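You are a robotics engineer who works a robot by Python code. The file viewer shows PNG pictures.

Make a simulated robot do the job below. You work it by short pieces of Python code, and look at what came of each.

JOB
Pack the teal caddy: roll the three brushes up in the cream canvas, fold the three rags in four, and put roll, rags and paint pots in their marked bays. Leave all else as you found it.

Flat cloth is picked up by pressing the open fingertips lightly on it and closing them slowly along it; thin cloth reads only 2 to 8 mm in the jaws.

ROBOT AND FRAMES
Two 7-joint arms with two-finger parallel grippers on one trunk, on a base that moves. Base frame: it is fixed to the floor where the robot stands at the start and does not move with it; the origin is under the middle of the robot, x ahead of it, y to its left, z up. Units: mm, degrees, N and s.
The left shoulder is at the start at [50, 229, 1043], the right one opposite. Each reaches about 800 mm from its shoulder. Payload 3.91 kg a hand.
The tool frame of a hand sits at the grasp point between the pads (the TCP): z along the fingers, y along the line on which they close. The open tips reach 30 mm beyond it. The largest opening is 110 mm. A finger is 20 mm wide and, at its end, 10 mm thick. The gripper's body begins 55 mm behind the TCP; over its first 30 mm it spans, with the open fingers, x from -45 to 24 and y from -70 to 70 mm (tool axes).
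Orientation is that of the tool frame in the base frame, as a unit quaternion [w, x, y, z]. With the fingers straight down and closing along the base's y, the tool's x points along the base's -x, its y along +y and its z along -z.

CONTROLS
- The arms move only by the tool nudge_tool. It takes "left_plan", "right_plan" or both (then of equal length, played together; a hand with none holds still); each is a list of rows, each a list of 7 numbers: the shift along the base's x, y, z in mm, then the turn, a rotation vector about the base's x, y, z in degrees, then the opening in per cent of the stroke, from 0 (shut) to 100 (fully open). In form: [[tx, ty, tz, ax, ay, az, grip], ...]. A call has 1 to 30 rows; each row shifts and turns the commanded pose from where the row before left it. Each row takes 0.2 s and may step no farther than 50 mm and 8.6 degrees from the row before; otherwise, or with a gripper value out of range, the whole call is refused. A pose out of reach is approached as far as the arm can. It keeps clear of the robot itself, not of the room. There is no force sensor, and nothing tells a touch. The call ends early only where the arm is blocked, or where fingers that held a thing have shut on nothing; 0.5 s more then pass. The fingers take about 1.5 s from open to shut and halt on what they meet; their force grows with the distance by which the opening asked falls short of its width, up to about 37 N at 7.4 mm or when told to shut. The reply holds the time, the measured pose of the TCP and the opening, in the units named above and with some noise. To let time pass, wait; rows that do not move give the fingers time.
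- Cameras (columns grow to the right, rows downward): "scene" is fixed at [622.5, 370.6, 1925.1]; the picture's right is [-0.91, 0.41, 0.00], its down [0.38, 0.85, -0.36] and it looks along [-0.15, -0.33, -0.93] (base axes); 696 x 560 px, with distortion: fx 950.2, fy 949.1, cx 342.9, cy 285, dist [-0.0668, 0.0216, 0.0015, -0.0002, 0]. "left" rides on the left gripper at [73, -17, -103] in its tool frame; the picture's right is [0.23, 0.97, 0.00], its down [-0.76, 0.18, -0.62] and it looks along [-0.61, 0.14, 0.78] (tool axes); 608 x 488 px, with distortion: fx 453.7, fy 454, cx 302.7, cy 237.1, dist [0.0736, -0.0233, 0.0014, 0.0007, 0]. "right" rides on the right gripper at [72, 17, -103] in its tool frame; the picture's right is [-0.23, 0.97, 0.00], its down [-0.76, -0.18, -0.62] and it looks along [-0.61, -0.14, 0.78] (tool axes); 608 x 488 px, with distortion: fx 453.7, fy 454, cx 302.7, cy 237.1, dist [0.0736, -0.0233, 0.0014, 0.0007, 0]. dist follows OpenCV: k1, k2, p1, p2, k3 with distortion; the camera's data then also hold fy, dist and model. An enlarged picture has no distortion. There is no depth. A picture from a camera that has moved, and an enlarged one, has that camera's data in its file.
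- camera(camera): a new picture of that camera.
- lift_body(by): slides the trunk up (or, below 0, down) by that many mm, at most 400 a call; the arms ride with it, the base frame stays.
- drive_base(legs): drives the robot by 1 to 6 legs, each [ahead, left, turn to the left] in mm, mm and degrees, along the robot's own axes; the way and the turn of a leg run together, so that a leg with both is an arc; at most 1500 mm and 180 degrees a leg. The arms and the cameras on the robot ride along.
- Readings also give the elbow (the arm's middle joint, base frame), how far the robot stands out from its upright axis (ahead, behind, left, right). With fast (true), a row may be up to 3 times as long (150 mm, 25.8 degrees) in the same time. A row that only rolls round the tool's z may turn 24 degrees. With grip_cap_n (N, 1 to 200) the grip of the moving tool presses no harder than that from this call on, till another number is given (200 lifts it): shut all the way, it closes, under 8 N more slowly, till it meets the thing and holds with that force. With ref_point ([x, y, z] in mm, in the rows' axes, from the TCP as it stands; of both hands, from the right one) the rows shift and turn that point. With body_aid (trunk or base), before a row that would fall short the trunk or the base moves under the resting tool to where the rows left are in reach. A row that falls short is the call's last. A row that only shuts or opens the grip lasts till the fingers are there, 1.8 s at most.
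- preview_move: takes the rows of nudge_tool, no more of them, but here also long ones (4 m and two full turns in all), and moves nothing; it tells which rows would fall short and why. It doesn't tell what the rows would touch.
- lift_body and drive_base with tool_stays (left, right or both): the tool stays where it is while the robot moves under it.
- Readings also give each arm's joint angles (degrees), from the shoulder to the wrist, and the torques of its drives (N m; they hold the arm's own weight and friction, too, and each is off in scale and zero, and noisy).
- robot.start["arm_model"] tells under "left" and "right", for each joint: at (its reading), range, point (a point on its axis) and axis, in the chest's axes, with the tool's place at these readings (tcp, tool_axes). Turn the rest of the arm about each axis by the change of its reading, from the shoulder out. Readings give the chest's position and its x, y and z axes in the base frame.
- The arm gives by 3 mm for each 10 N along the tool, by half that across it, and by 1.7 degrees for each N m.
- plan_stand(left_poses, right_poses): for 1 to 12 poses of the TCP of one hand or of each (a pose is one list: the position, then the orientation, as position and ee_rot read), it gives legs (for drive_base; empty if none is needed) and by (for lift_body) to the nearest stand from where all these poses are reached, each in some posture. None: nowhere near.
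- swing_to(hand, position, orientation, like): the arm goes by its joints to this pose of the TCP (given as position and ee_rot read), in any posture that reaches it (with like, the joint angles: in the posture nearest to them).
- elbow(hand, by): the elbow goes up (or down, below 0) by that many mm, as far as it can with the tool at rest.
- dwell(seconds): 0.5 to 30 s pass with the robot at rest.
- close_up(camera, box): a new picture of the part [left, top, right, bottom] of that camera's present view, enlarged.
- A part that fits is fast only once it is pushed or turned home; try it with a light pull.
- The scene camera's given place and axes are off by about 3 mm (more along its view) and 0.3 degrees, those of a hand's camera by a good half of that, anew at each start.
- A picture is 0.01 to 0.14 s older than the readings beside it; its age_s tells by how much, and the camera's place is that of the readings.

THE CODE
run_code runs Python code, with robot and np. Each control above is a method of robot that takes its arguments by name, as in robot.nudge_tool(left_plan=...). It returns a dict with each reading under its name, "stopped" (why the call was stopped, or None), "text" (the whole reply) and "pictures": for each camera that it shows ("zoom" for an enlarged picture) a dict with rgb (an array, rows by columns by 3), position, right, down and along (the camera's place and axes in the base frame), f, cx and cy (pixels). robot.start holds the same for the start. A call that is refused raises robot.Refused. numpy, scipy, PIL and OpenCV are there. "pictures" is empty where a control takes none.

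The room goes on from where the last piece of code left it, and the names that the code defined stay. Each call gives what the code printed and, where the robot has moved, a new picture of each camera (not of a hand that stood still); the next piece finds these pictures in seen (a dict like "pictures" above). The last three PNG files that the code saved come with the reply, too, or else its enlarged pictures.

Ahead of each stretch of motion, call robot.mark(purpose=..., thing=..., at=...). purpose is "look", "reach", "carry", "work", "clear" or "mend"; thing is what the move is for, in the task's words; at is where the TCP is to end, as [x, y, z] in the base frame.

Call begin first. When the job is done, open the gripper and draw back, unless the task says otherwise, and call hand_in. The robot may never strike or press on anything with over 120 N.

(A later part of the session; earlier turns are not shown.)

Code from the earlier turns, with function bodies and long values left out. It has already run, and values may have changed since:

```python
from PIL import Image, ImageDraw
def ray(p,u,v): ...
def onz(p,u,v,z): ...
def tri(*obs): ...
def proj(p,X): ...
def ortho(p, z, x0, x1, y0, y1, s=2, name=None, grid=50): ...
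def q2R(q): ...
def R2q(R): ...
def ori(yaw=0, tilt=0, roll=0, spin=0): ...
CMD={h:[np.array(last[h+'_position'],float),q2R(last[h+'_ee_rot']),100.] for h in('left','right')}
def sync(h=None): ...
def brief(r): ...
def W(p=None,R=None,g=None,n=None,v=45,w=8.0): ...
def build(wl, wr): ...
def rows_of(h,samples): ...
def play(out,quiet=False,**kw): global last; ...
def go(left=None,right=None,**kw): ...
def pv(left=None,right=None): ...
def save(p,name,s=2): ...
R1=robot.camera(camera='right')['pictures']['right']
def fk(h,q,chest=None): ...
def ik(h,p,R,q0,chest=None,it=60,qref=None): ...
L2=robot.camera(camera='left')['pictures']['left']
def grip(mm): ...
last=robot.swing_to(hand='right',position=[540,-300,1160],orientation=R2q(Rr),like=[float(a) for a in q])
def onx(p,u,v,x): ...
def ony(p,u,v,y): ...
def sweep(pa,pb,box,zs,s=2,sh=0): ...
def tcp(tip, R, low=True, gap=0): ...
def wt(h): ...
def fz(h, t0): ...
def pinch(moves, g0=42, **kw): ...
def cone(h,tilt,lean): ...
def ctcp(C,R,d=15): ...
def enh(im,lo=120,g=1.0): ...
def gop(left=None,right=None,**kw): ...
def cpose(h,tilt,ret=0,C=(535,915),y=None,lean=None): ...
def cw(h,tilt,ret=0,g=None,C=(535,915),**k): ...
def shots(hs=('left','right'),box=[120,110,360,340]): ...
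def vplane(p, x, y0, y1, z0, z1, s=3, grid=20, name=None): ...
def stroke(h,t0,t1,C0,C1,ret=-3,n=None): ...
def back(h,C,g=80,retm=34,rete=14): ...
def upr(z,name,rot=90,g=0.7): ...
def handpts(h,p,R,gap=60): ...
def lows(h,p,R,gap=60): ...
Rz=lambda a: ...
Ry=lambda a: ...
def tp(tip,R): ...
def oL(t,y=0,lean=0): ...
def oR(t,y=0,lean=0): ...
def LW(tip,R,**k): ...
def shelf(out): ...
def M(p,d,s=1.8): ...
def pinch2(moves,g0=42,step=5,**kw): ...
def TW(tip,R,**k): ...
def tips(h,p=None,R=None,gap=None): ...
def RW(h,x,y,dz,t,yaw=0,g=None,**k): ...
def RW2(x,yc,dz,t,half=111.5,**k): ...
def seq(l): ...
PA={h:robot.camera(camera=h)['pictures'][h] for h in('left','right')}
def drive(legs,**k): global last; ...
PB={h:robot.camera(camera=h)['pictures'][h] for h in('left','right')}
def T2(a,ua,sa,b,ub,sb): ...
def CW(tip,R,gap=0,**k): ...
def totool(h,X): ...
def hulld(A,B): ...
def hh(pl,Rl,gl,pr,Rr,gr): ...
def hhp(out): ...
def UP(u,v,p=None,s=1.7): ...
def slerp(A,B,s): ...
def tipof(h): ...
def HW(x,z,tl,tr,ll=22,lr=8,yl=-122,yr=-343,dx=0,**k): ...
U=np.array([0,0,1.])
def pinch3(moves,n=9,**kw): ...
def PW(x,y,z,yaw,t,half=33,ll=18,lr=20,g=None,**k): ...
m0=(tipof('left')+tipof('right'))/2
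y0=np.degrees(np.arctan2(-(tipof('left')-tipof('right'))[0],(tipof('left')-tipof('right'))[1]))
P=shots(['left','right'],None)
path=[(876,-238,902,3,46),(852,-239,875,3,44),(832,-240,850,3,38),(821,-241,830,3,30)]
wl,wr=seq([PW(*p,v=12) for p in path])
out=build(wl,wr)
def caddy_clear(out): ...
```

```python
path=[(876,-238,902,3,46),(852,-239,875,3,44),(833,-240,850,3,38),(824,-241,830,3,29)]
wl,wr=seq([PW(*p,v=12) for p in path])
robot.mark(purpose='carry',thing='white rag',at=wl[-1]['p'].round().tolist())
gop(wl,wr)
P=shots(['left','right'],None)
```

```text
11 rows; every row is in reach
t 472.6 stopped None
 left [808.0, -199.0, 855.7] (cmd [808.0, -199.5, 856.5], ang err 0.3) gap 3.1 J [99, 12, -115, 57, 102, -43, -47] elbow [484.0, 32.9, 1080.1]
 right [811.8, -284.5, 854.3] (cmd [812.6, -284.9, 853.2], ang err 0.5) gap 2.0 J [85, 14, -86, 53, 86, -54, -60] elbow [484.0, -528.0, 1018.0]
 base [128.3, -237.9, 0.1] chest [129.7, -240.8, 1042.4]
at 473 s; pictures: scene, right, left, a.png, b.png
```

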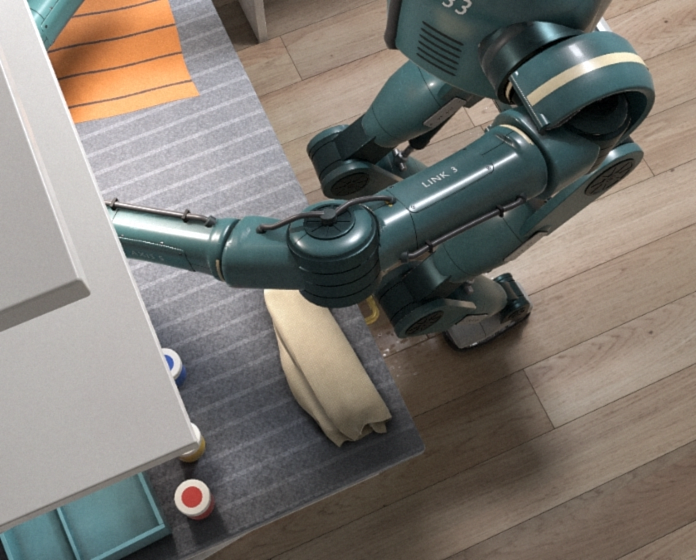

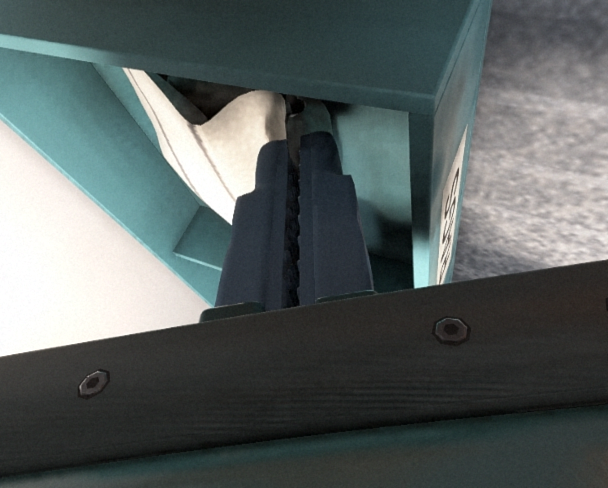

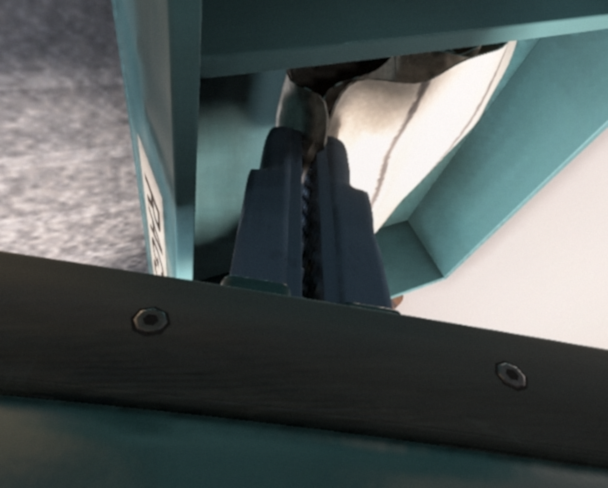

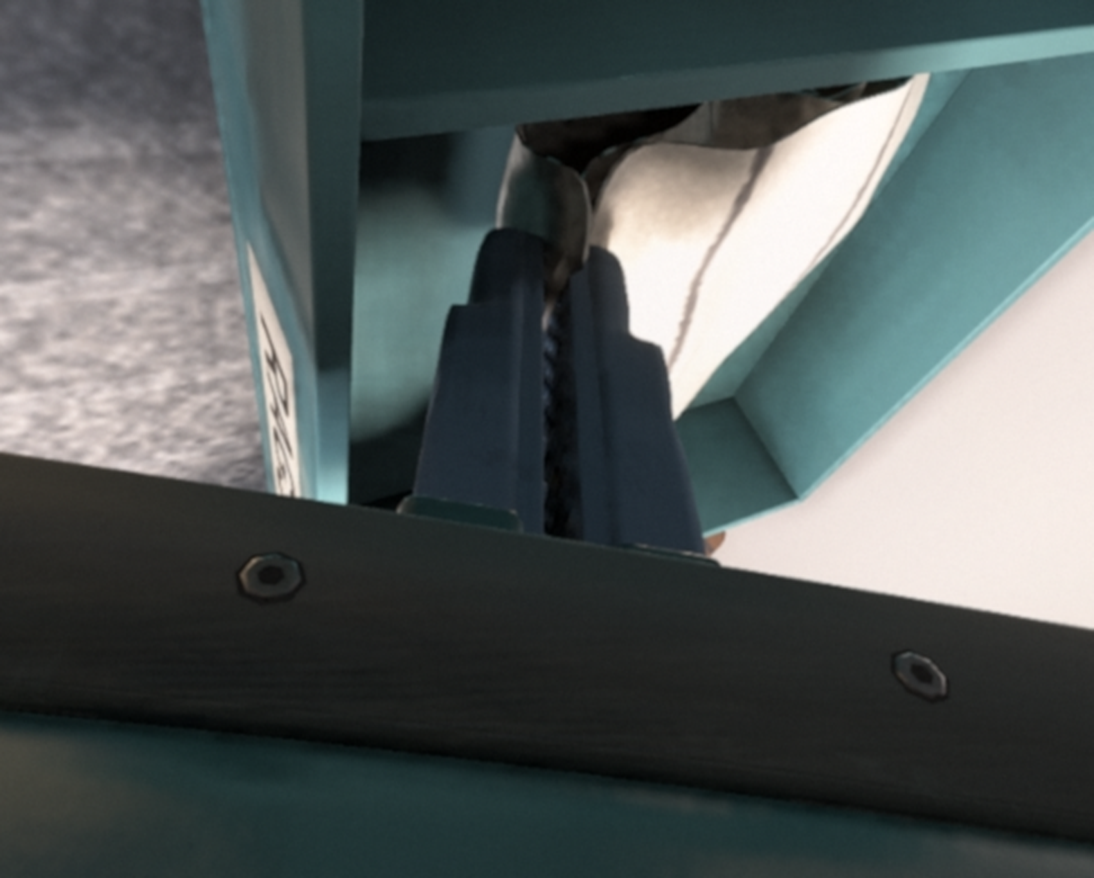

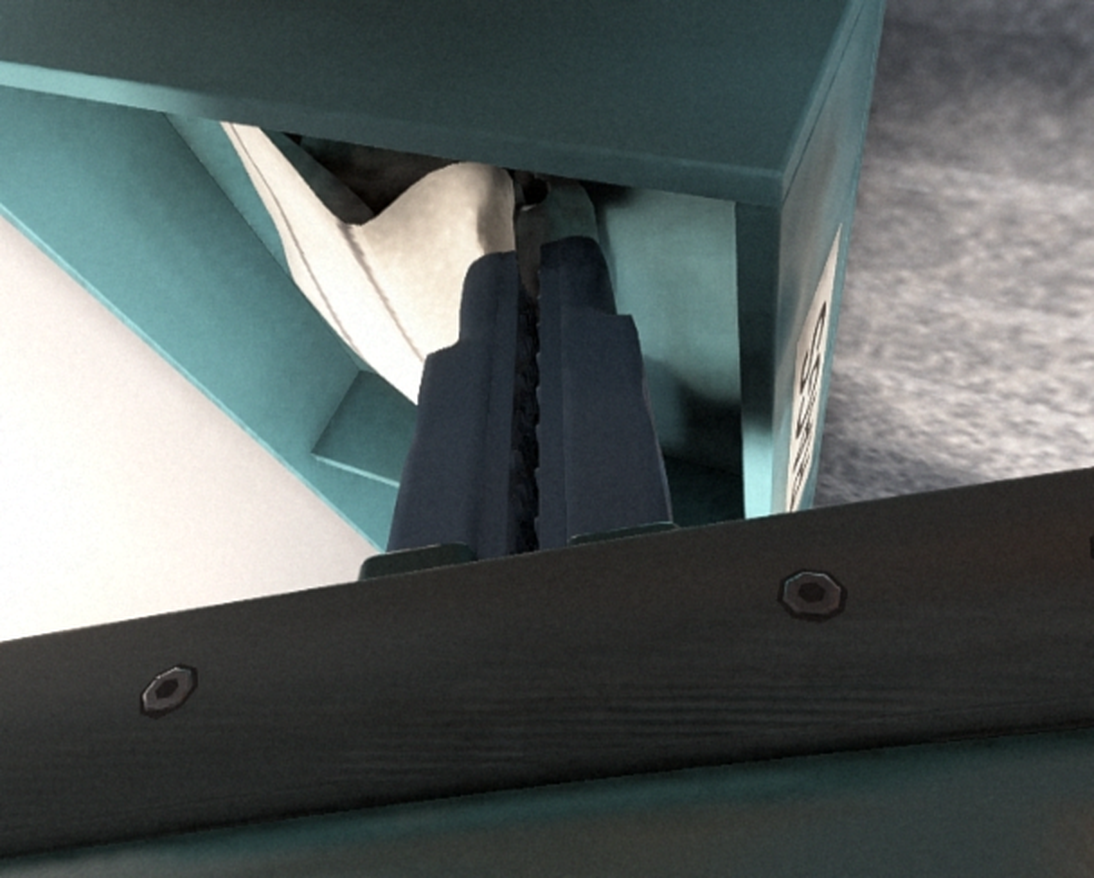

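```python
robot.mark(purpose='clear',thing='white rag',at=[800,-200,930])
wl,wr=seq([PW(828,-241,834,3,29,g=grip(17),n=2),PW(819,-241,862,3,27,half=38,g=grip(20),n=2),PW(815,-241,905,3,22,half=55,g=grip(44),n=3)])
out=build(wl,wr);shelf(out);hhp(out);caddy_clear(out)
gop(out)
P=shots(['left','right'],None)
```

```text
left shelf clearance 71
right shelf clearance 76
hand-hand (33, 'body', 'body', 0)
left caddy clearance (10, 'fing', 0, 1)
right caddy clearance (8, 'fing', 0, 1)
7 rows; every row is in reach
t 474.3 stopped None
 left [800.7, -176.4, 932.6] (cmd [801.0, -177.4, 933.0], ang err 0.2) gap 43.9 J [104, 13, -109, 53, 112, -58, -55] elbow [476.9, 42.0, 1111.1]
 right [807.6, -306.6, 931.6] (cmd [807.9, -306.7, 929.6], ang err 0.2) gap 44.2 J [93, 13, -84, 47, 95, -69, -64] elbow [484.9, -521.9, 1061.0]
 base [128.3, -237.9, 0.1] chest [129.6, -240.6, 1041.6]
at 474 s; pictures: scene, right, left, a.png, b.png
```

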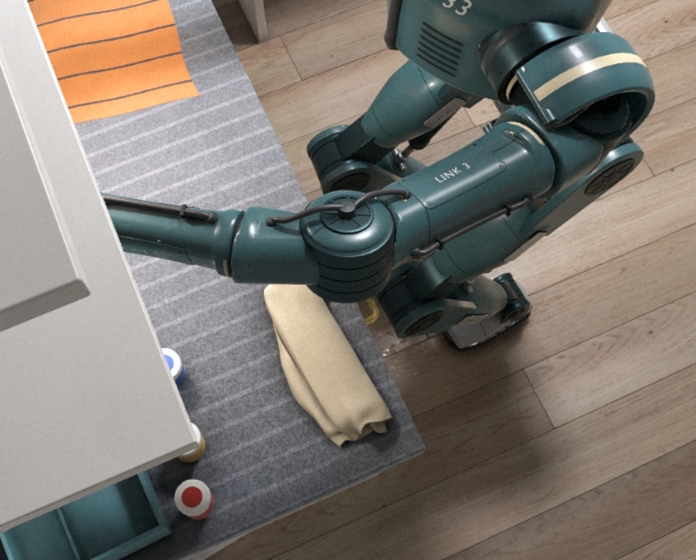

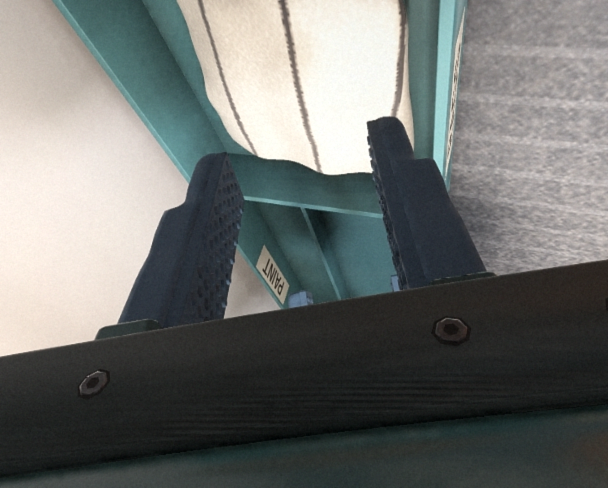

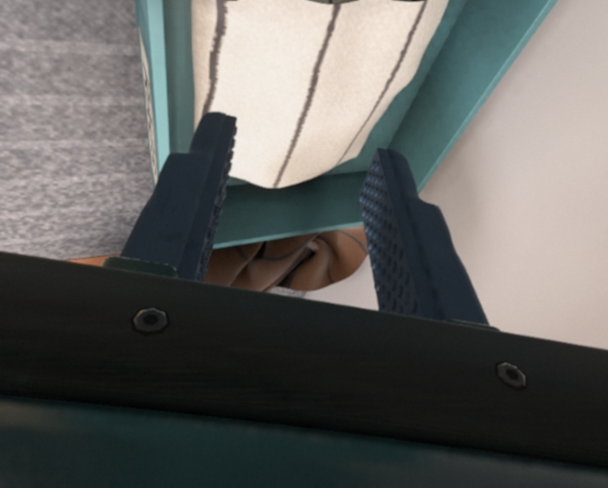

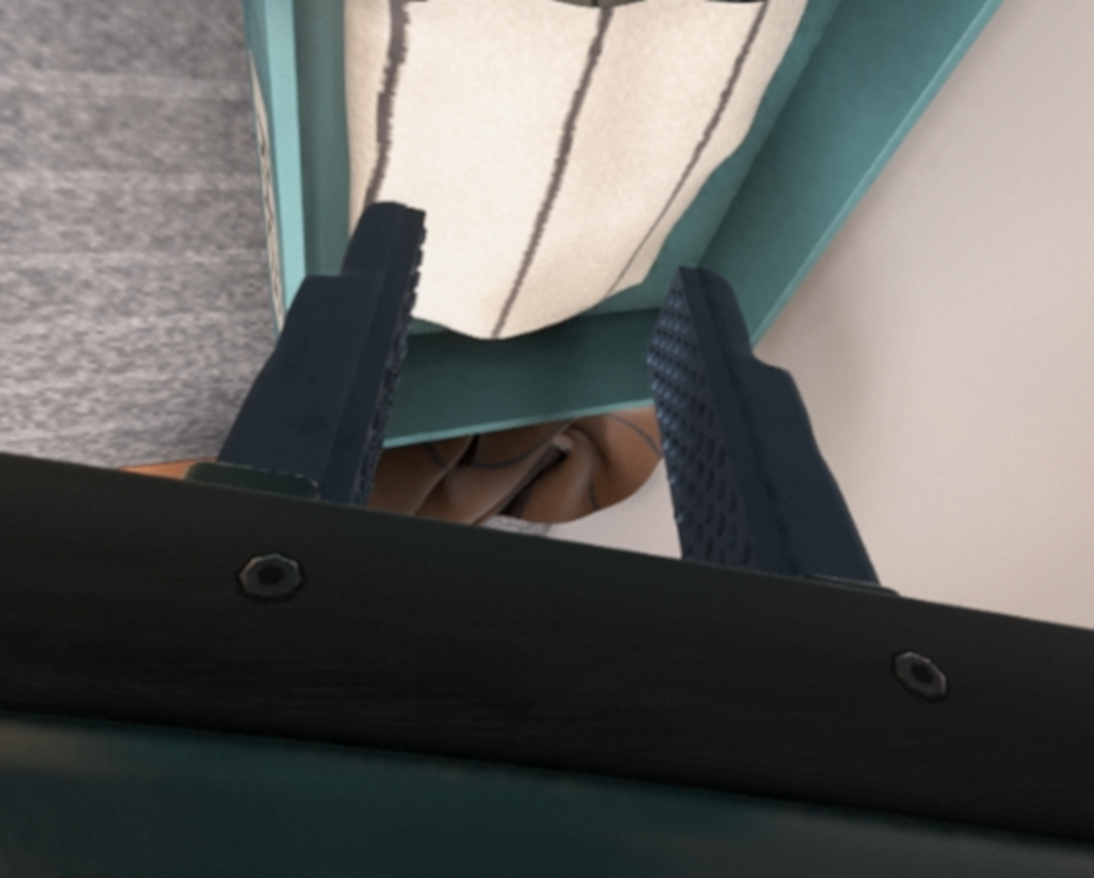

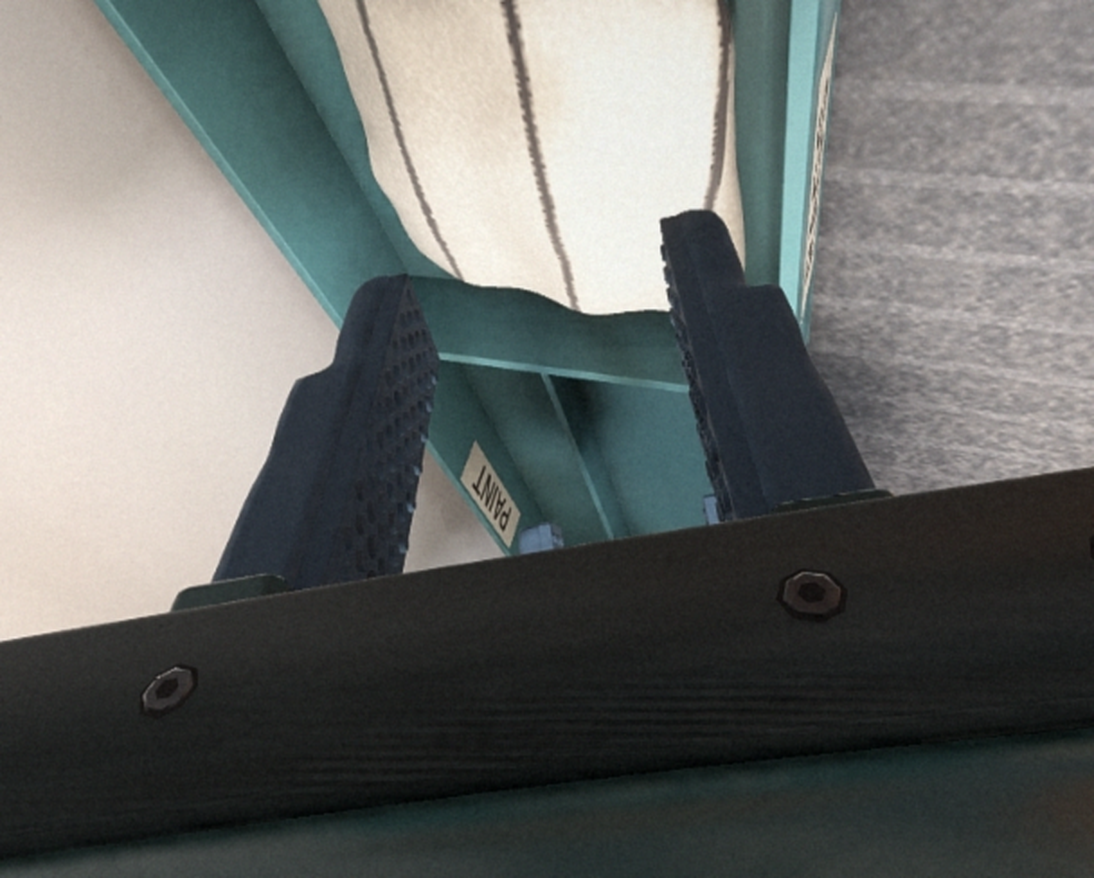

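```python
WB=dict(P)
a=ortho(P['left'],820,770,970,-340,-140,2.7,None,grid=25);b=ortho(P['right'],820,770,970,-340,-140,2.7,None,grid=25)
I=Image.new('RGB',(a.width*2,a.height));I.paste(a,(0,0));I.paste(b,(a.width,0));I.save('a.png')
for n,u,v in(('s2 left end',(605,8),(577,311)),('s1 left end',(762,3),(464,280))): print(n,T2(P['left'],u,1.8,P['right'],v,1.8))
zo=robot.close_up(camera='scene',box=[20,0,220,160])['pictures']['zoom']
ortho(zo,802,480,700,-600,-340,3.5,'b.png',grid=25)
ortho(R1,803,450,800,-700,-340,2.6,'c.png',grid=25)
```

```text
s2 left end (array([ 850.5, -178.7,  826.5]), [1.0, 1.0])
s1 left end (array([ 898.1, -178.1,  819.9]), [1.7, 1.7])
at 474 s; pictures: a.png, b.png, c.png
```

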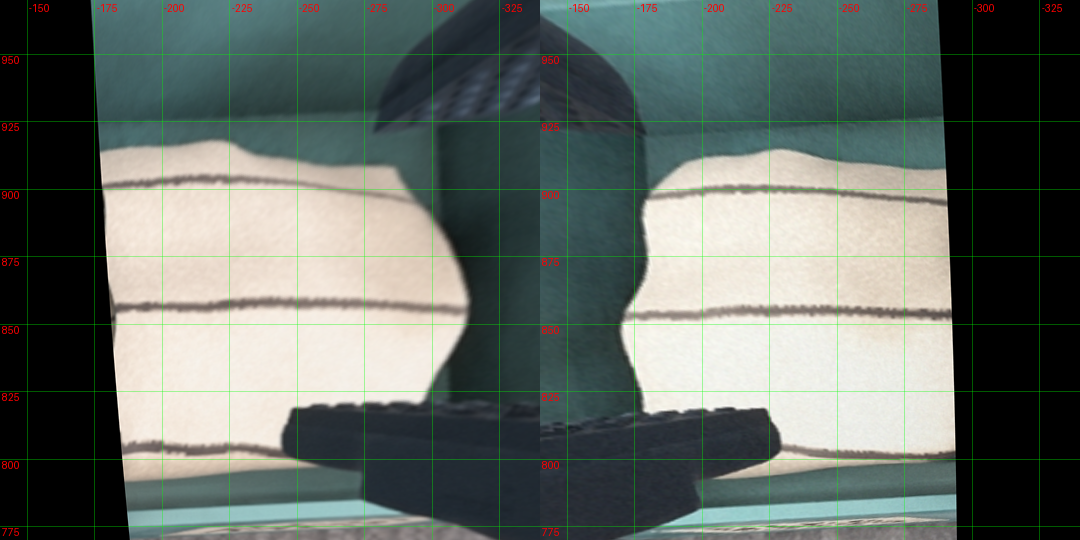

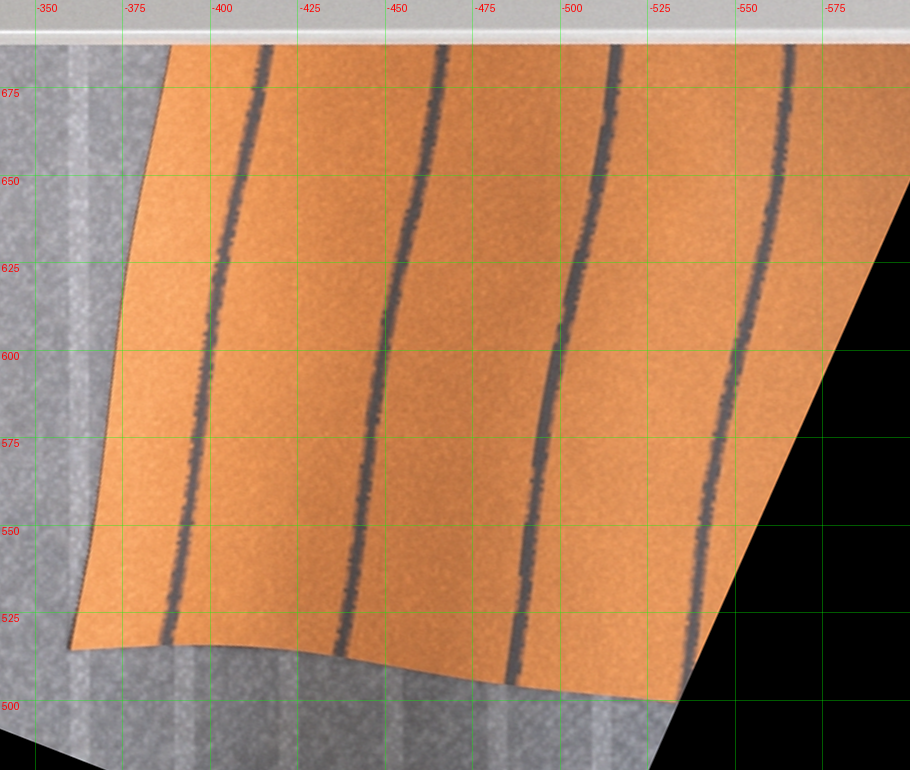

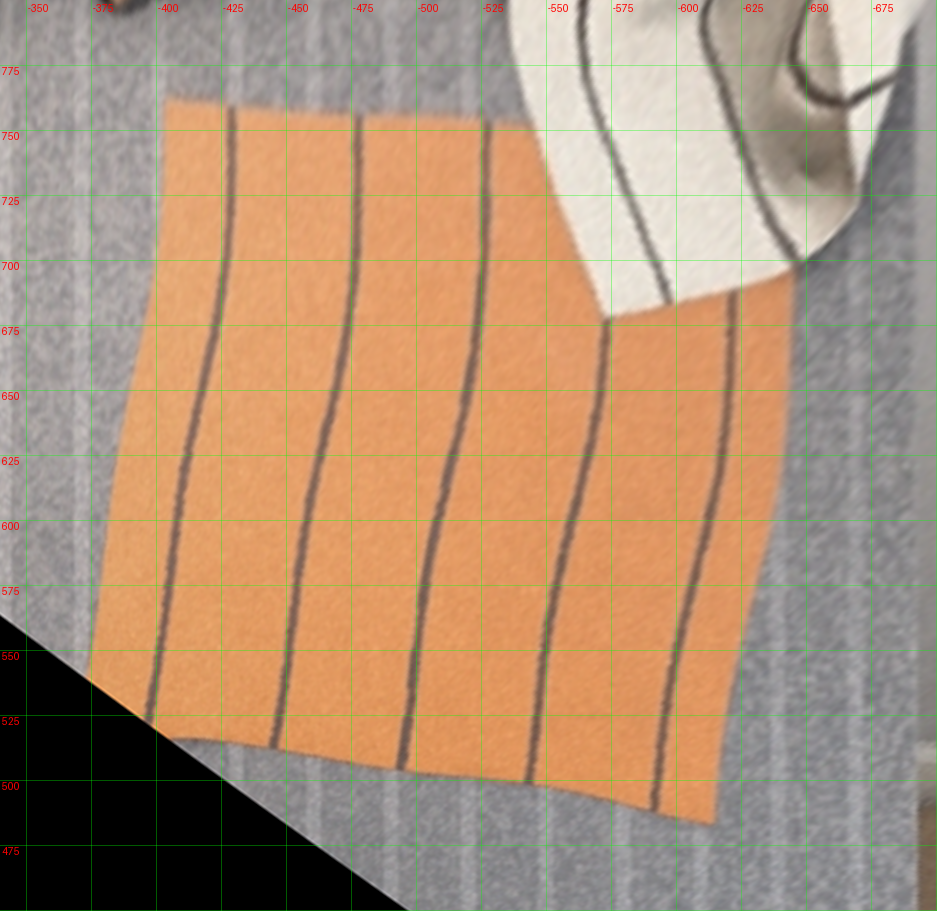

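```python
def run(wl,wr=None,minshelf=22,minhh=12,**kw):
    out=wl if isinstance(wl,dict) else build(wl,wr)
    for h in out:
        for p,Rr,g in out[h]:
            q=np.vstack(list(handpts(h,p,Rr,g*1.1).values()))
            d=np.hypot(np.maximum(660-q[:,0],0),np.maximum(1235-q[:,2],0)).min()
            if d<minshelf: print('NOT RUN: shelf',h,round(d),p.round());return None
    n=max(len(out['left']),len(out['right']))
    for i in range(n):
        l=out['left'][i] if out['left'] else CMD['left'];r=out['right'][i] if out['right'] else CMD['right']
        m=hh(l[0],l[1],l[2]*1.1,r[0],r[1],r[2]*1.1)
        if m[0]<minhh: print('NOT RUN: hands',m,i);return None
    return gop(out,**kw)
robot.mark(purpose='reach',thing='orange rag',at=[634,-395,880])
run([TW((765,-275,915),oL(22,-3,20),g=grip(46))],[TW((775,-450,915),oR(24,-3,20),g=grip(46))])
BR1=shots(['left','right'],None)
```

```text
4 rows; every row is in reach
t 475.6 stopped None
 left [754.7, -263.3, 940.9] (cmd [755.0, -264.2, 941.1], ang err 0.2) gap 43.9 J [106, 8, -108, 60, 111, -56, -49] elbow [478.0, 15.1, 1122.9]
 right [762.6, -459.4, 941.8] (cmd [763.0, -459.6, 940.8], ang err 0.2) gap 44.2 J [93, 42, -83, 73, 93, -69, -60] elbow [424.9, -660.2, 1057.0]
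 base [128.3, -237.9, 0.1] chest [129.7, -240.5, 1041.4]
at 476 s; pictures: scene, right, left, a.png, b.png
```

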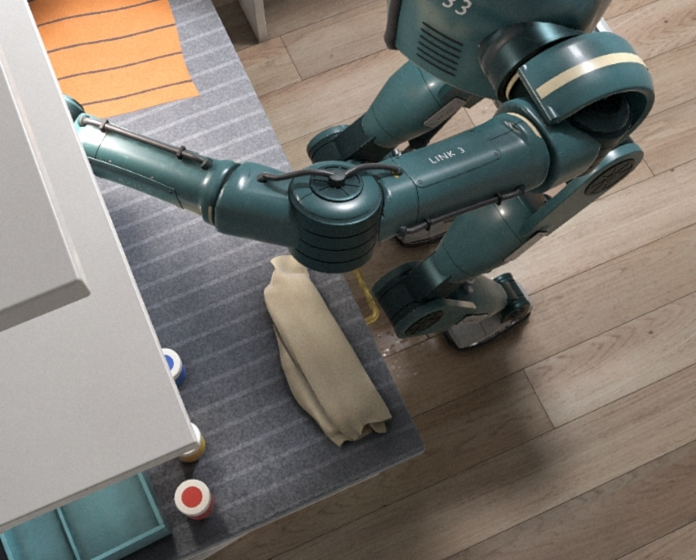

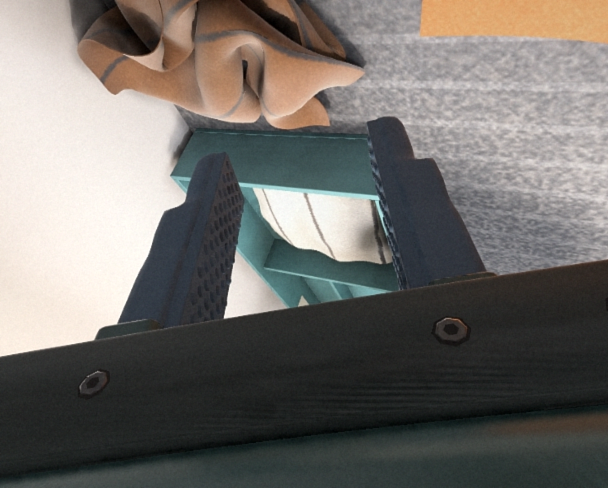

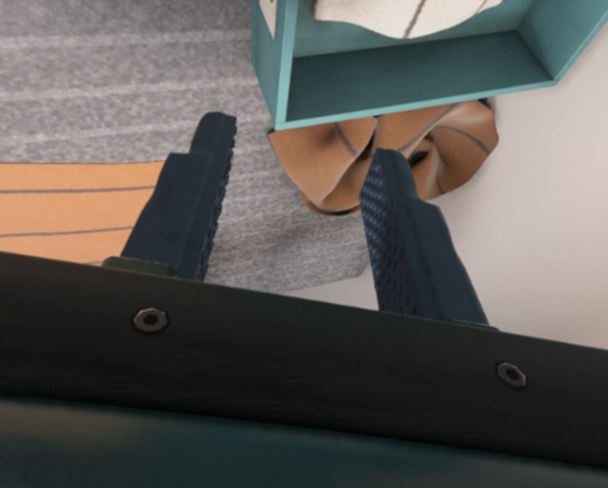

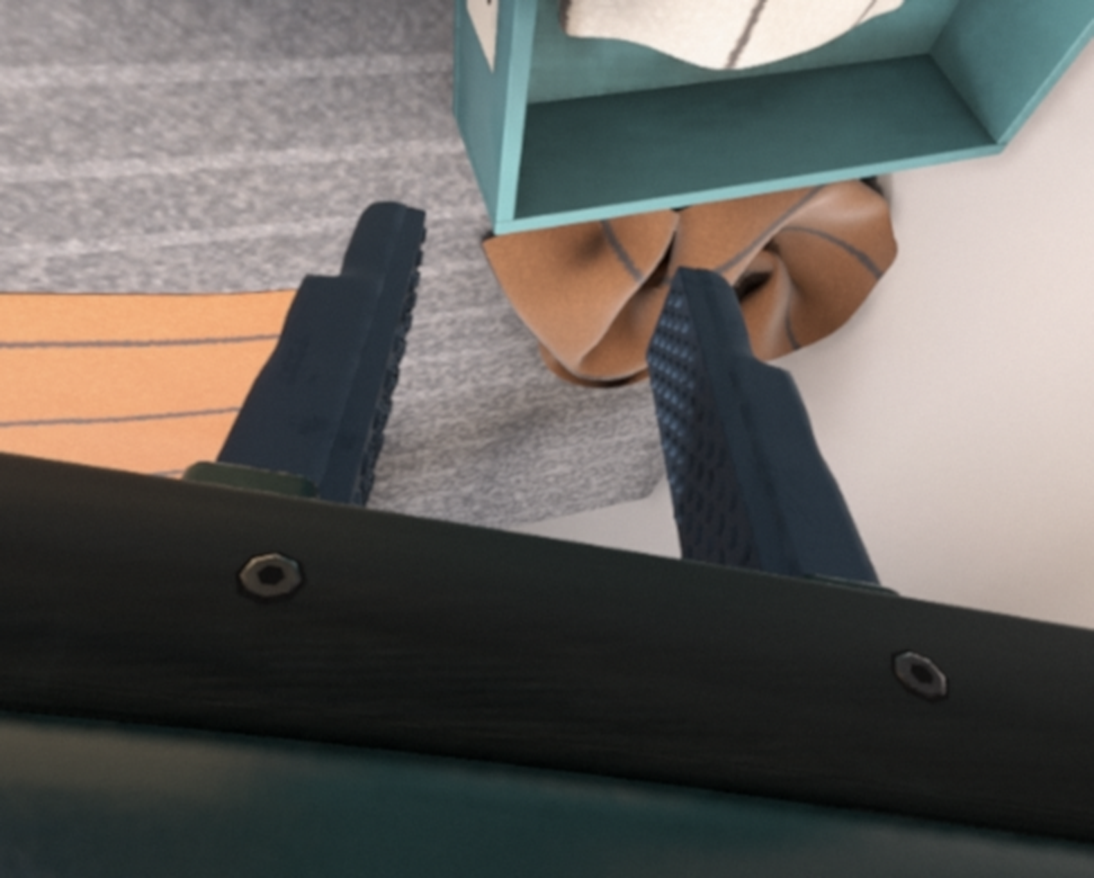

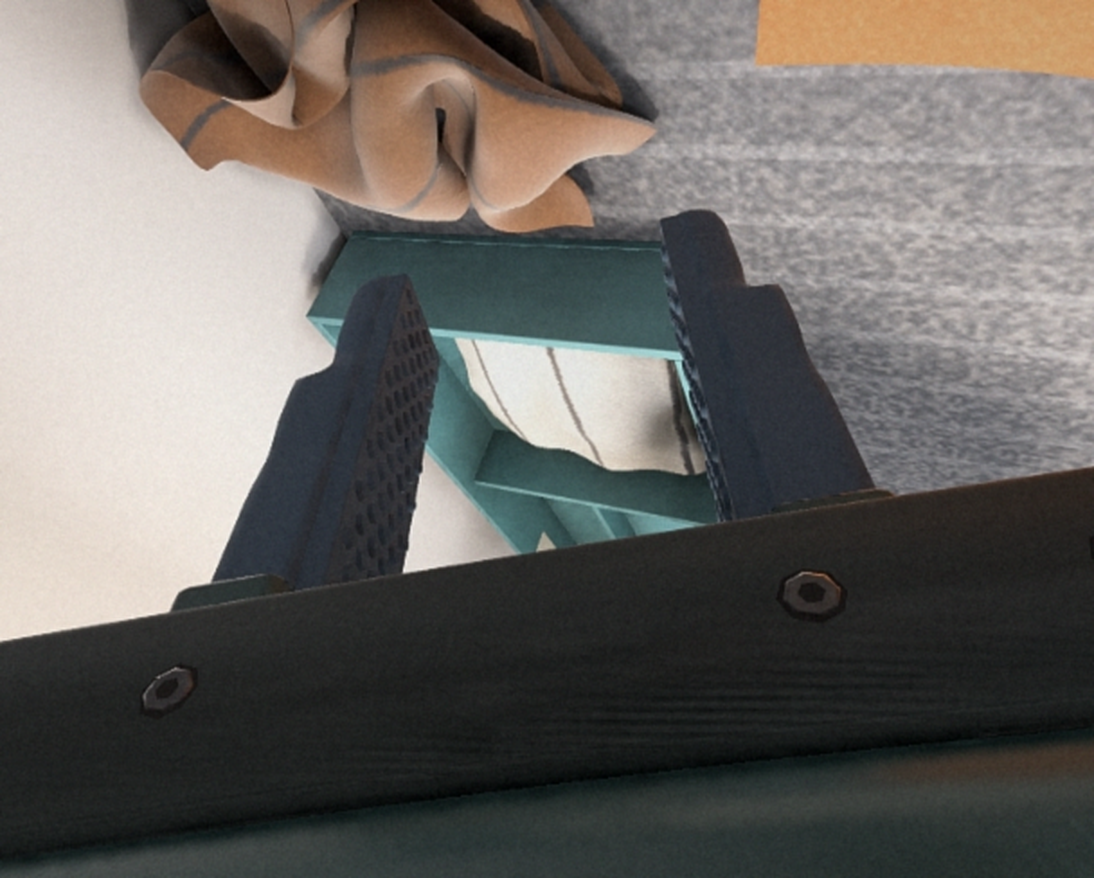

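```python
BRZ=robot.close_up(camera='right',box=[60,0,400,150])['pictures']['zoom'];save(BRZ,'c.png',1.8)
M(BR1['right'],{'orange B':(756,66,800)})
yw=-8;RL,RR=oL(0,yw,20),oR(0,yw,20)
run([CW((634,-398,865),RL,g=grip(46))],[CW((610,-618,865),RR,g=grip(46))])
P=shots(['left','right'],None)
a=ortho(P['left'],802,470,790,-680,-340,1.7,None,grid=25);b=ortho(P['right'],799.5,470,790,-680,-340,1.7,None,grid=25)
I=Image.new('RGB',(a.width*2,a.height));I.paste(a,(0,0));I.paste(b,(a.width,0));I.save('d.png')
```

```text
orange B [ 763.1 -407.   800. ]
6 rows; every row is in reach
t 477.3 stopped None
 left [636.1, -386.6, 896.5] (cmd [635.4, -387.8, 896.6], ang err 0.2) gap 43.9 J [102, -8, -105, 54, 122, -69, -42] elbow [478.0, -73.9, 1099.2]
 right [608.4, -627.6, 897.3] (cmd [608.6, -628.2, 896.6], ang err 0.3) gap 44.2 J [89, 70, -83, 85, 108, -88, -66] elbow [307.1, -753.1, 1043.1]
 base [128.4, -237.8, 0.1] chest [129.7, -240.5, 1041.6]
at 477 s; pictures: scene, right, left, a.png, b.png, d.png
```

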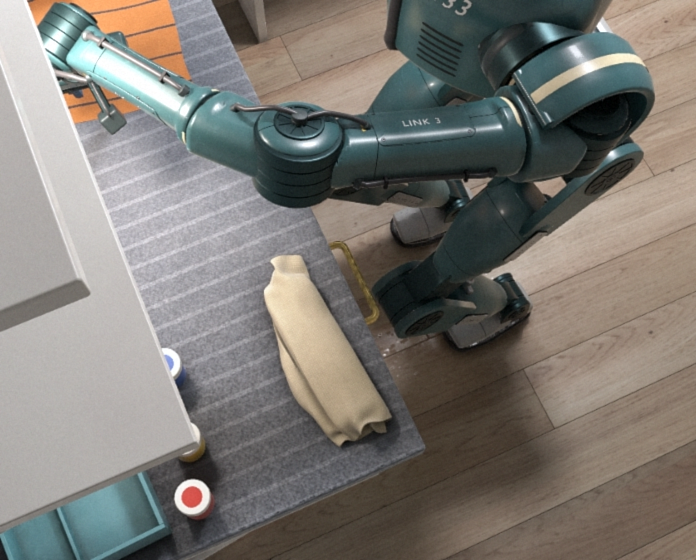

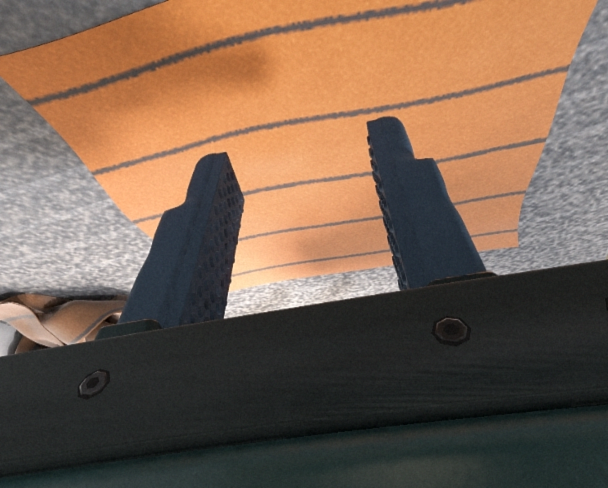

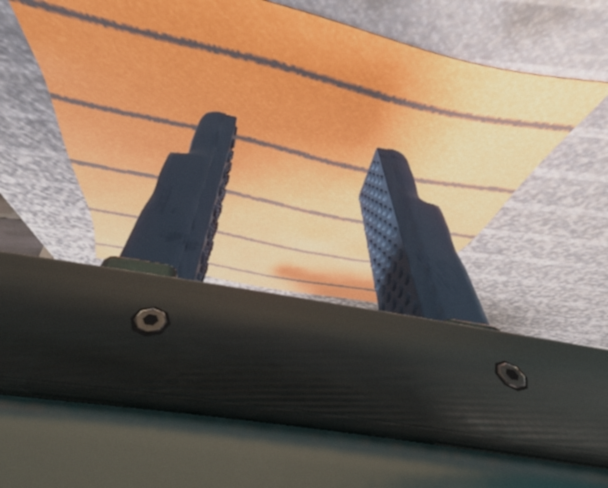

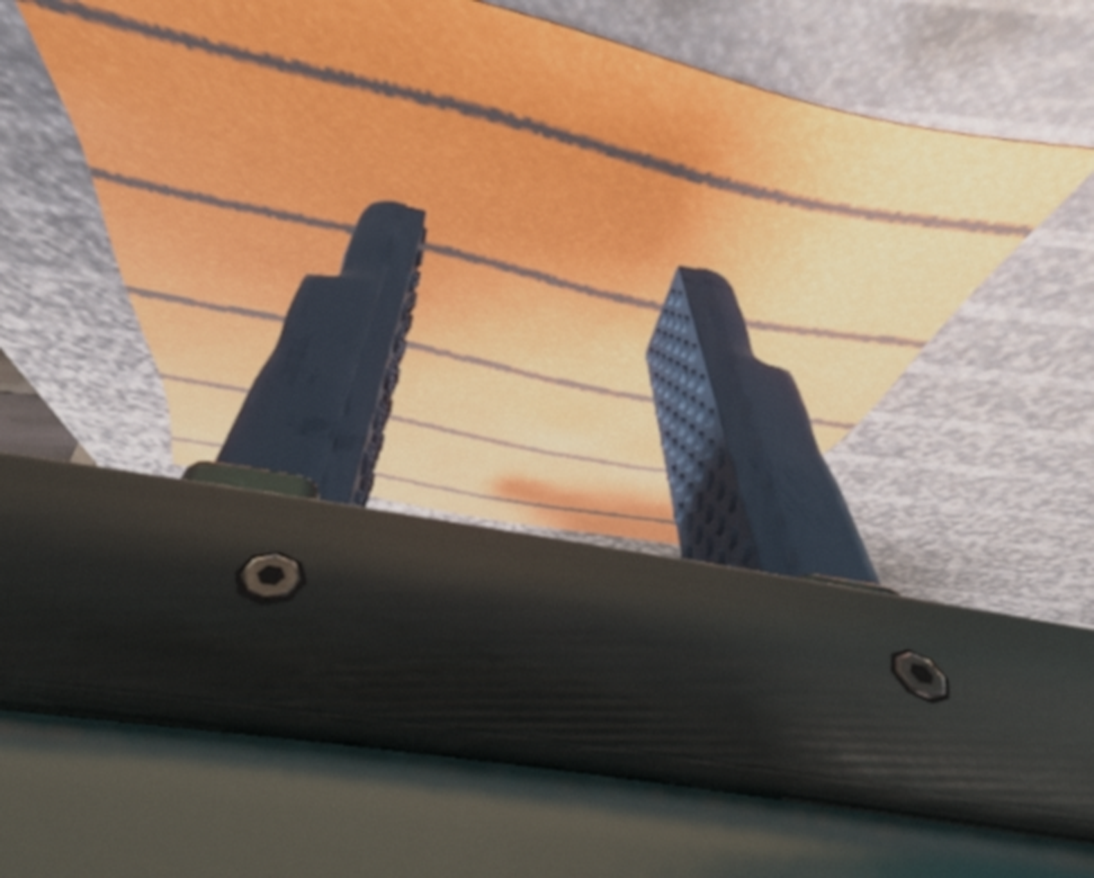

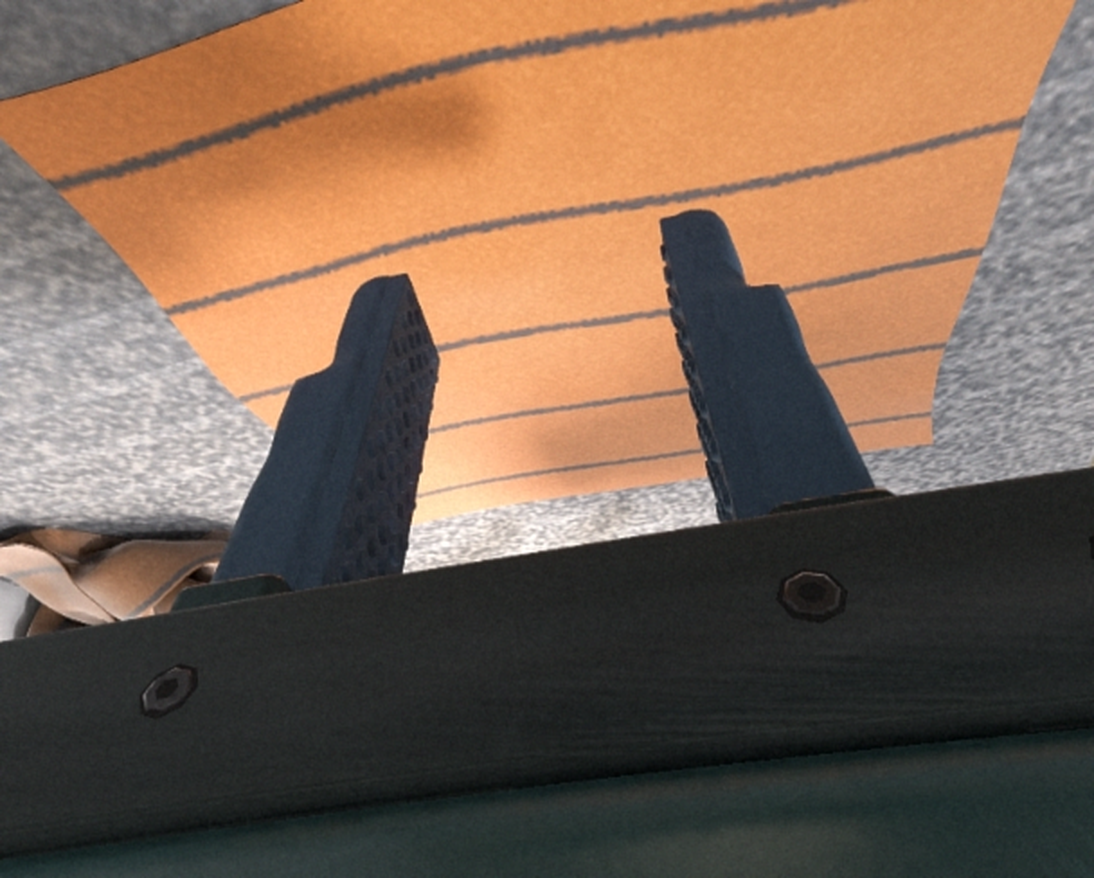

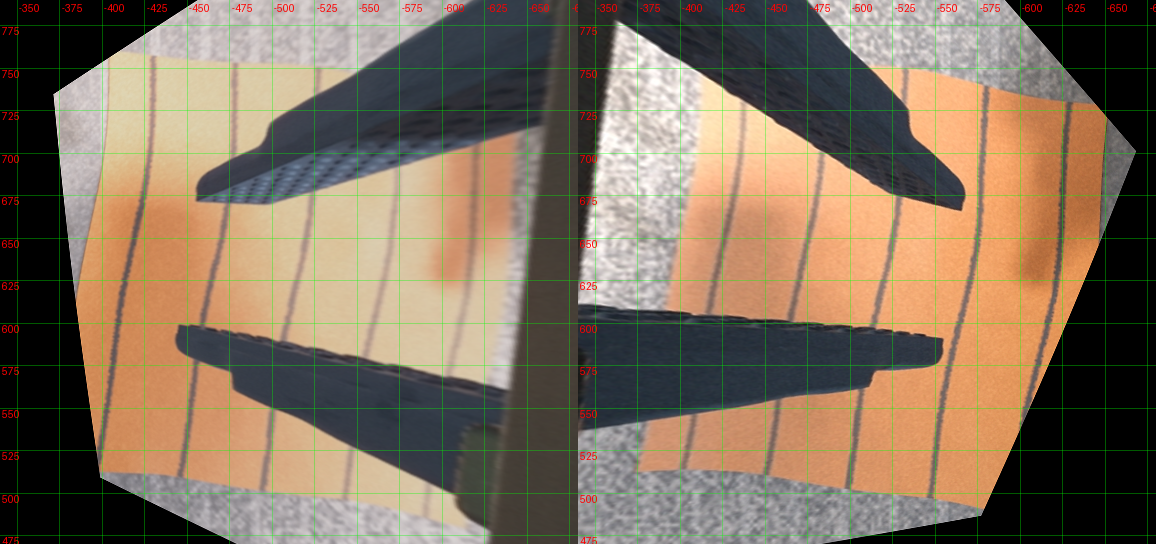

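```python
gl=np.array([635.5,-406,799.7]);gr=np.array([608,-622,797])
robot.mark(purpose='reach',thing='orange rag',at=tcp(gl,RL).round().tolist())
run([CW(gl+10*U,RL,g=grip(48),n=2),CW(gl,RL,n=2)],[CW(gr+10*U,RR,g=grip(48),n=2),CW(gr,RR,n=2)])
robot.mark(purpose='work',thing='orange rag',at=tcp(gl,RL).round().tolist())
pinch3({'left':(0,0,0),'right':(0,0,0)},n=4)
P=shots(['left','right'],None)
```

```text
4 rows; every row is in reach
t 478.4 stopped None
 left [636.8, -395.5, 834.7] (cmd [636.9, -395.8, 831.3], ang err 0.3) gap 47.9 J [95, -10, -106, 52, 119, -64, -43] elbow [479.9, -85.0, 1062.0]
 right [606.3, -631.9, 830.5] (cmd [606.6, -632.2, 828.6], ang err 0.3) gap 47.9 J [84, 70, -88, 85, 107, -79, -70] elbow [304.0, -754.0, 1029.1]
 base [128.3, -237.9, 0.1] chest [129.1, -240.6, 1041.6]
t 485.4 stopped None
 left [637.5, -395.8, 834.7] (cmd [636.9, -395.8, 831.3], ang err 0.2) gap 2.4 J [95, -10, -106, 52, 118, -64, -42] elbow [481.3, -84.9, 1061.9]
 right [606.7, -632.2, 830.6] (cmd [606.6, -632.2, 828.6], ang err 0.3) gap 0.0 J [84, 70, -88, 85, 107, -79, -70] elbow [304.0, -754.0, 1029.1]
 base [128.3, -237.9, 0.1] chest [129.3, -240.6, 1041.4]
at 485 s; pictures: scene, right, left, a.png, b.png
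```

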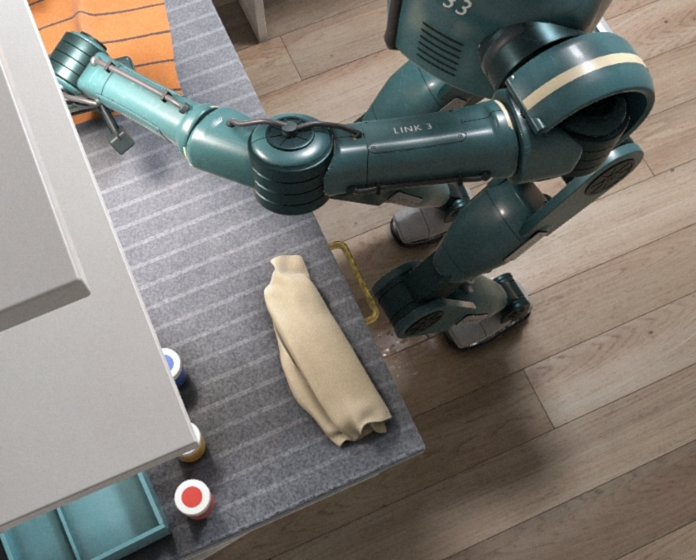

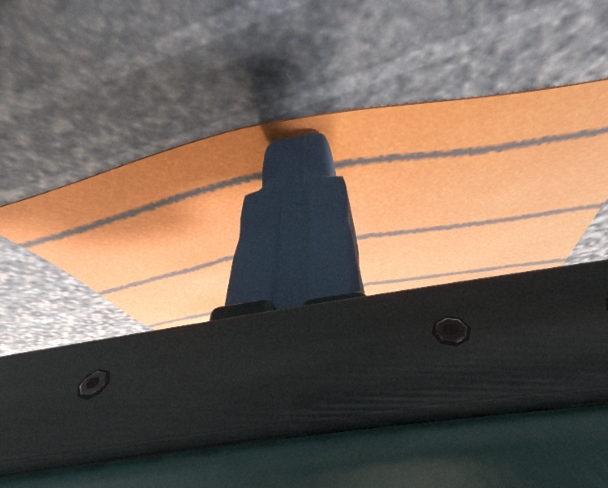

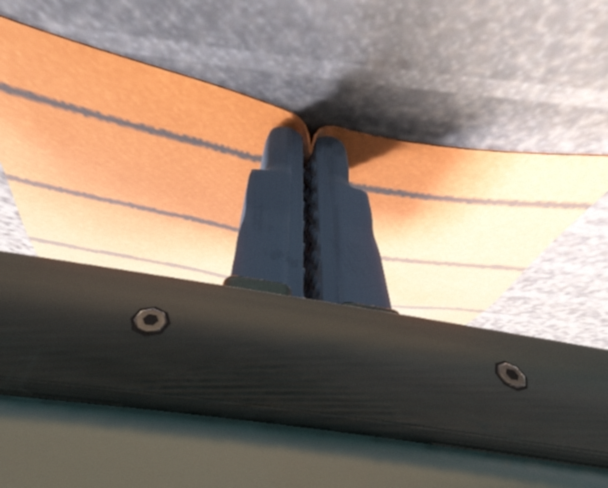

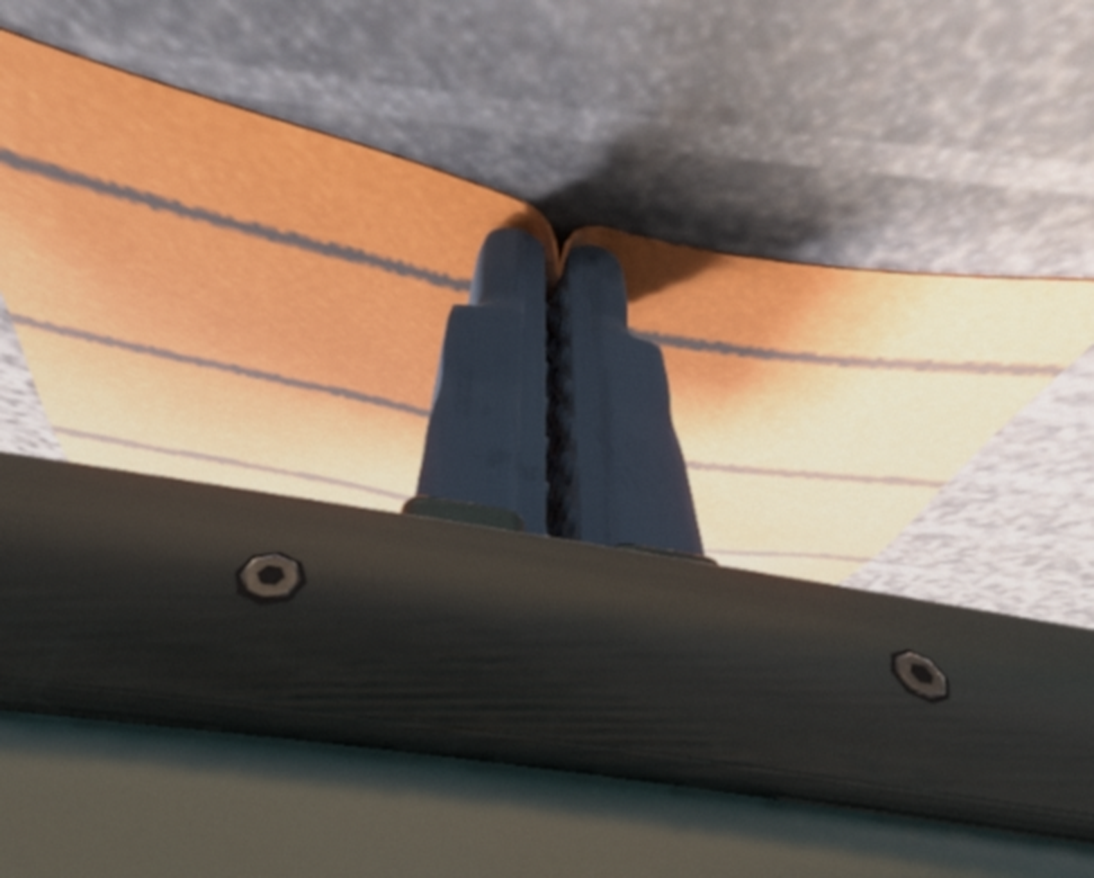

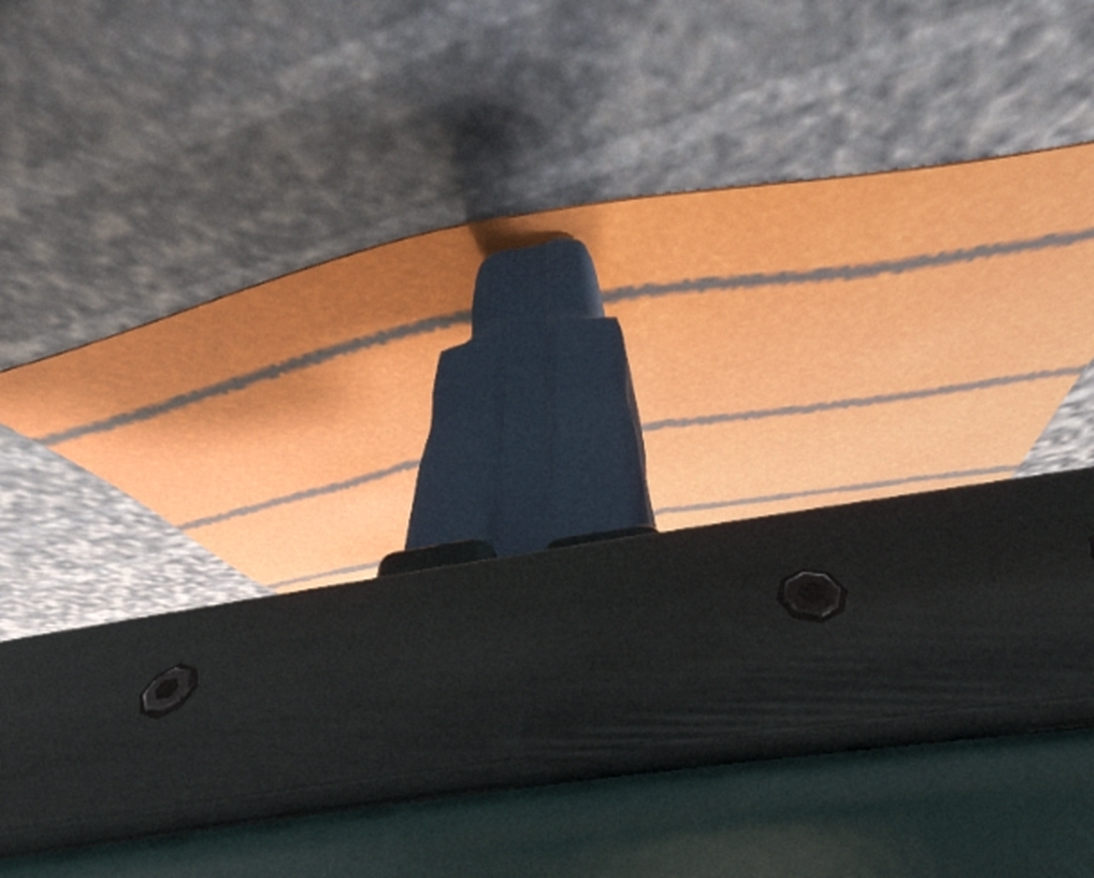

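```python
robot.mark(purpose='mend',thing='orange rag',at=tcp(gr,RR).round().tolist())
gr=np.array([608.5,-619,794.8])
run(None,[CW(gr+10*U,RR,n=1),CW(gr+16*U,RR,g=grip(56),n=3),CW(gr+10*U,RR,n=2),CW(gr,RR,n=2)])
print(last['right_finger_gap'])
pinch3({'right':(0,0,0)},n=4)
P=shots(['right'],None)
```

```text
8 rows; every row is in reach
t 487.4 stopped None
 left [637.4, -395.8, 834.7] (cmd [636.9, -395.8, 831.3], ang err 0.4) gap 2.4 J [95, -10, -106, 52, 118, -64, -42] elbow [481.3, -84.9, 1061.9]
 right [607.0, -629.2, 829.9] (cmd [607.1, -629.2, 826.4], ang err 0.3) gap 56.1 J [84, 70, -87, 85, 107, -79, -69] elbow [304.9, -754.0, 1027.9]
 base [128.3, -237.9, 0.1] chest [129.1, -240.5, 1041.5]
56.1
t 490.2 stopped None
 left [637.5, -395.7, 834.7] (cmd [636.9, -395.8, 831.3], ang err 0.4) gap 2.4 J [95, -10, -106, 52, 118, -64, -42] elbow [481.3, -84.9, 1061.9]
 right [607.1, -628.4, 829.7] (cmd [607.1, -629.2, 826.4], ang err 0.1) gap 2.0 J [83, 70, -87, 85, 107, -79, -69] elbow [304.9, -754.0, 1027.9]
 base [128.3, -237.9, 0.1] chest [129.2, -240.5, 1041.4]
at 490 s; pictures: scene, right, a.png
```

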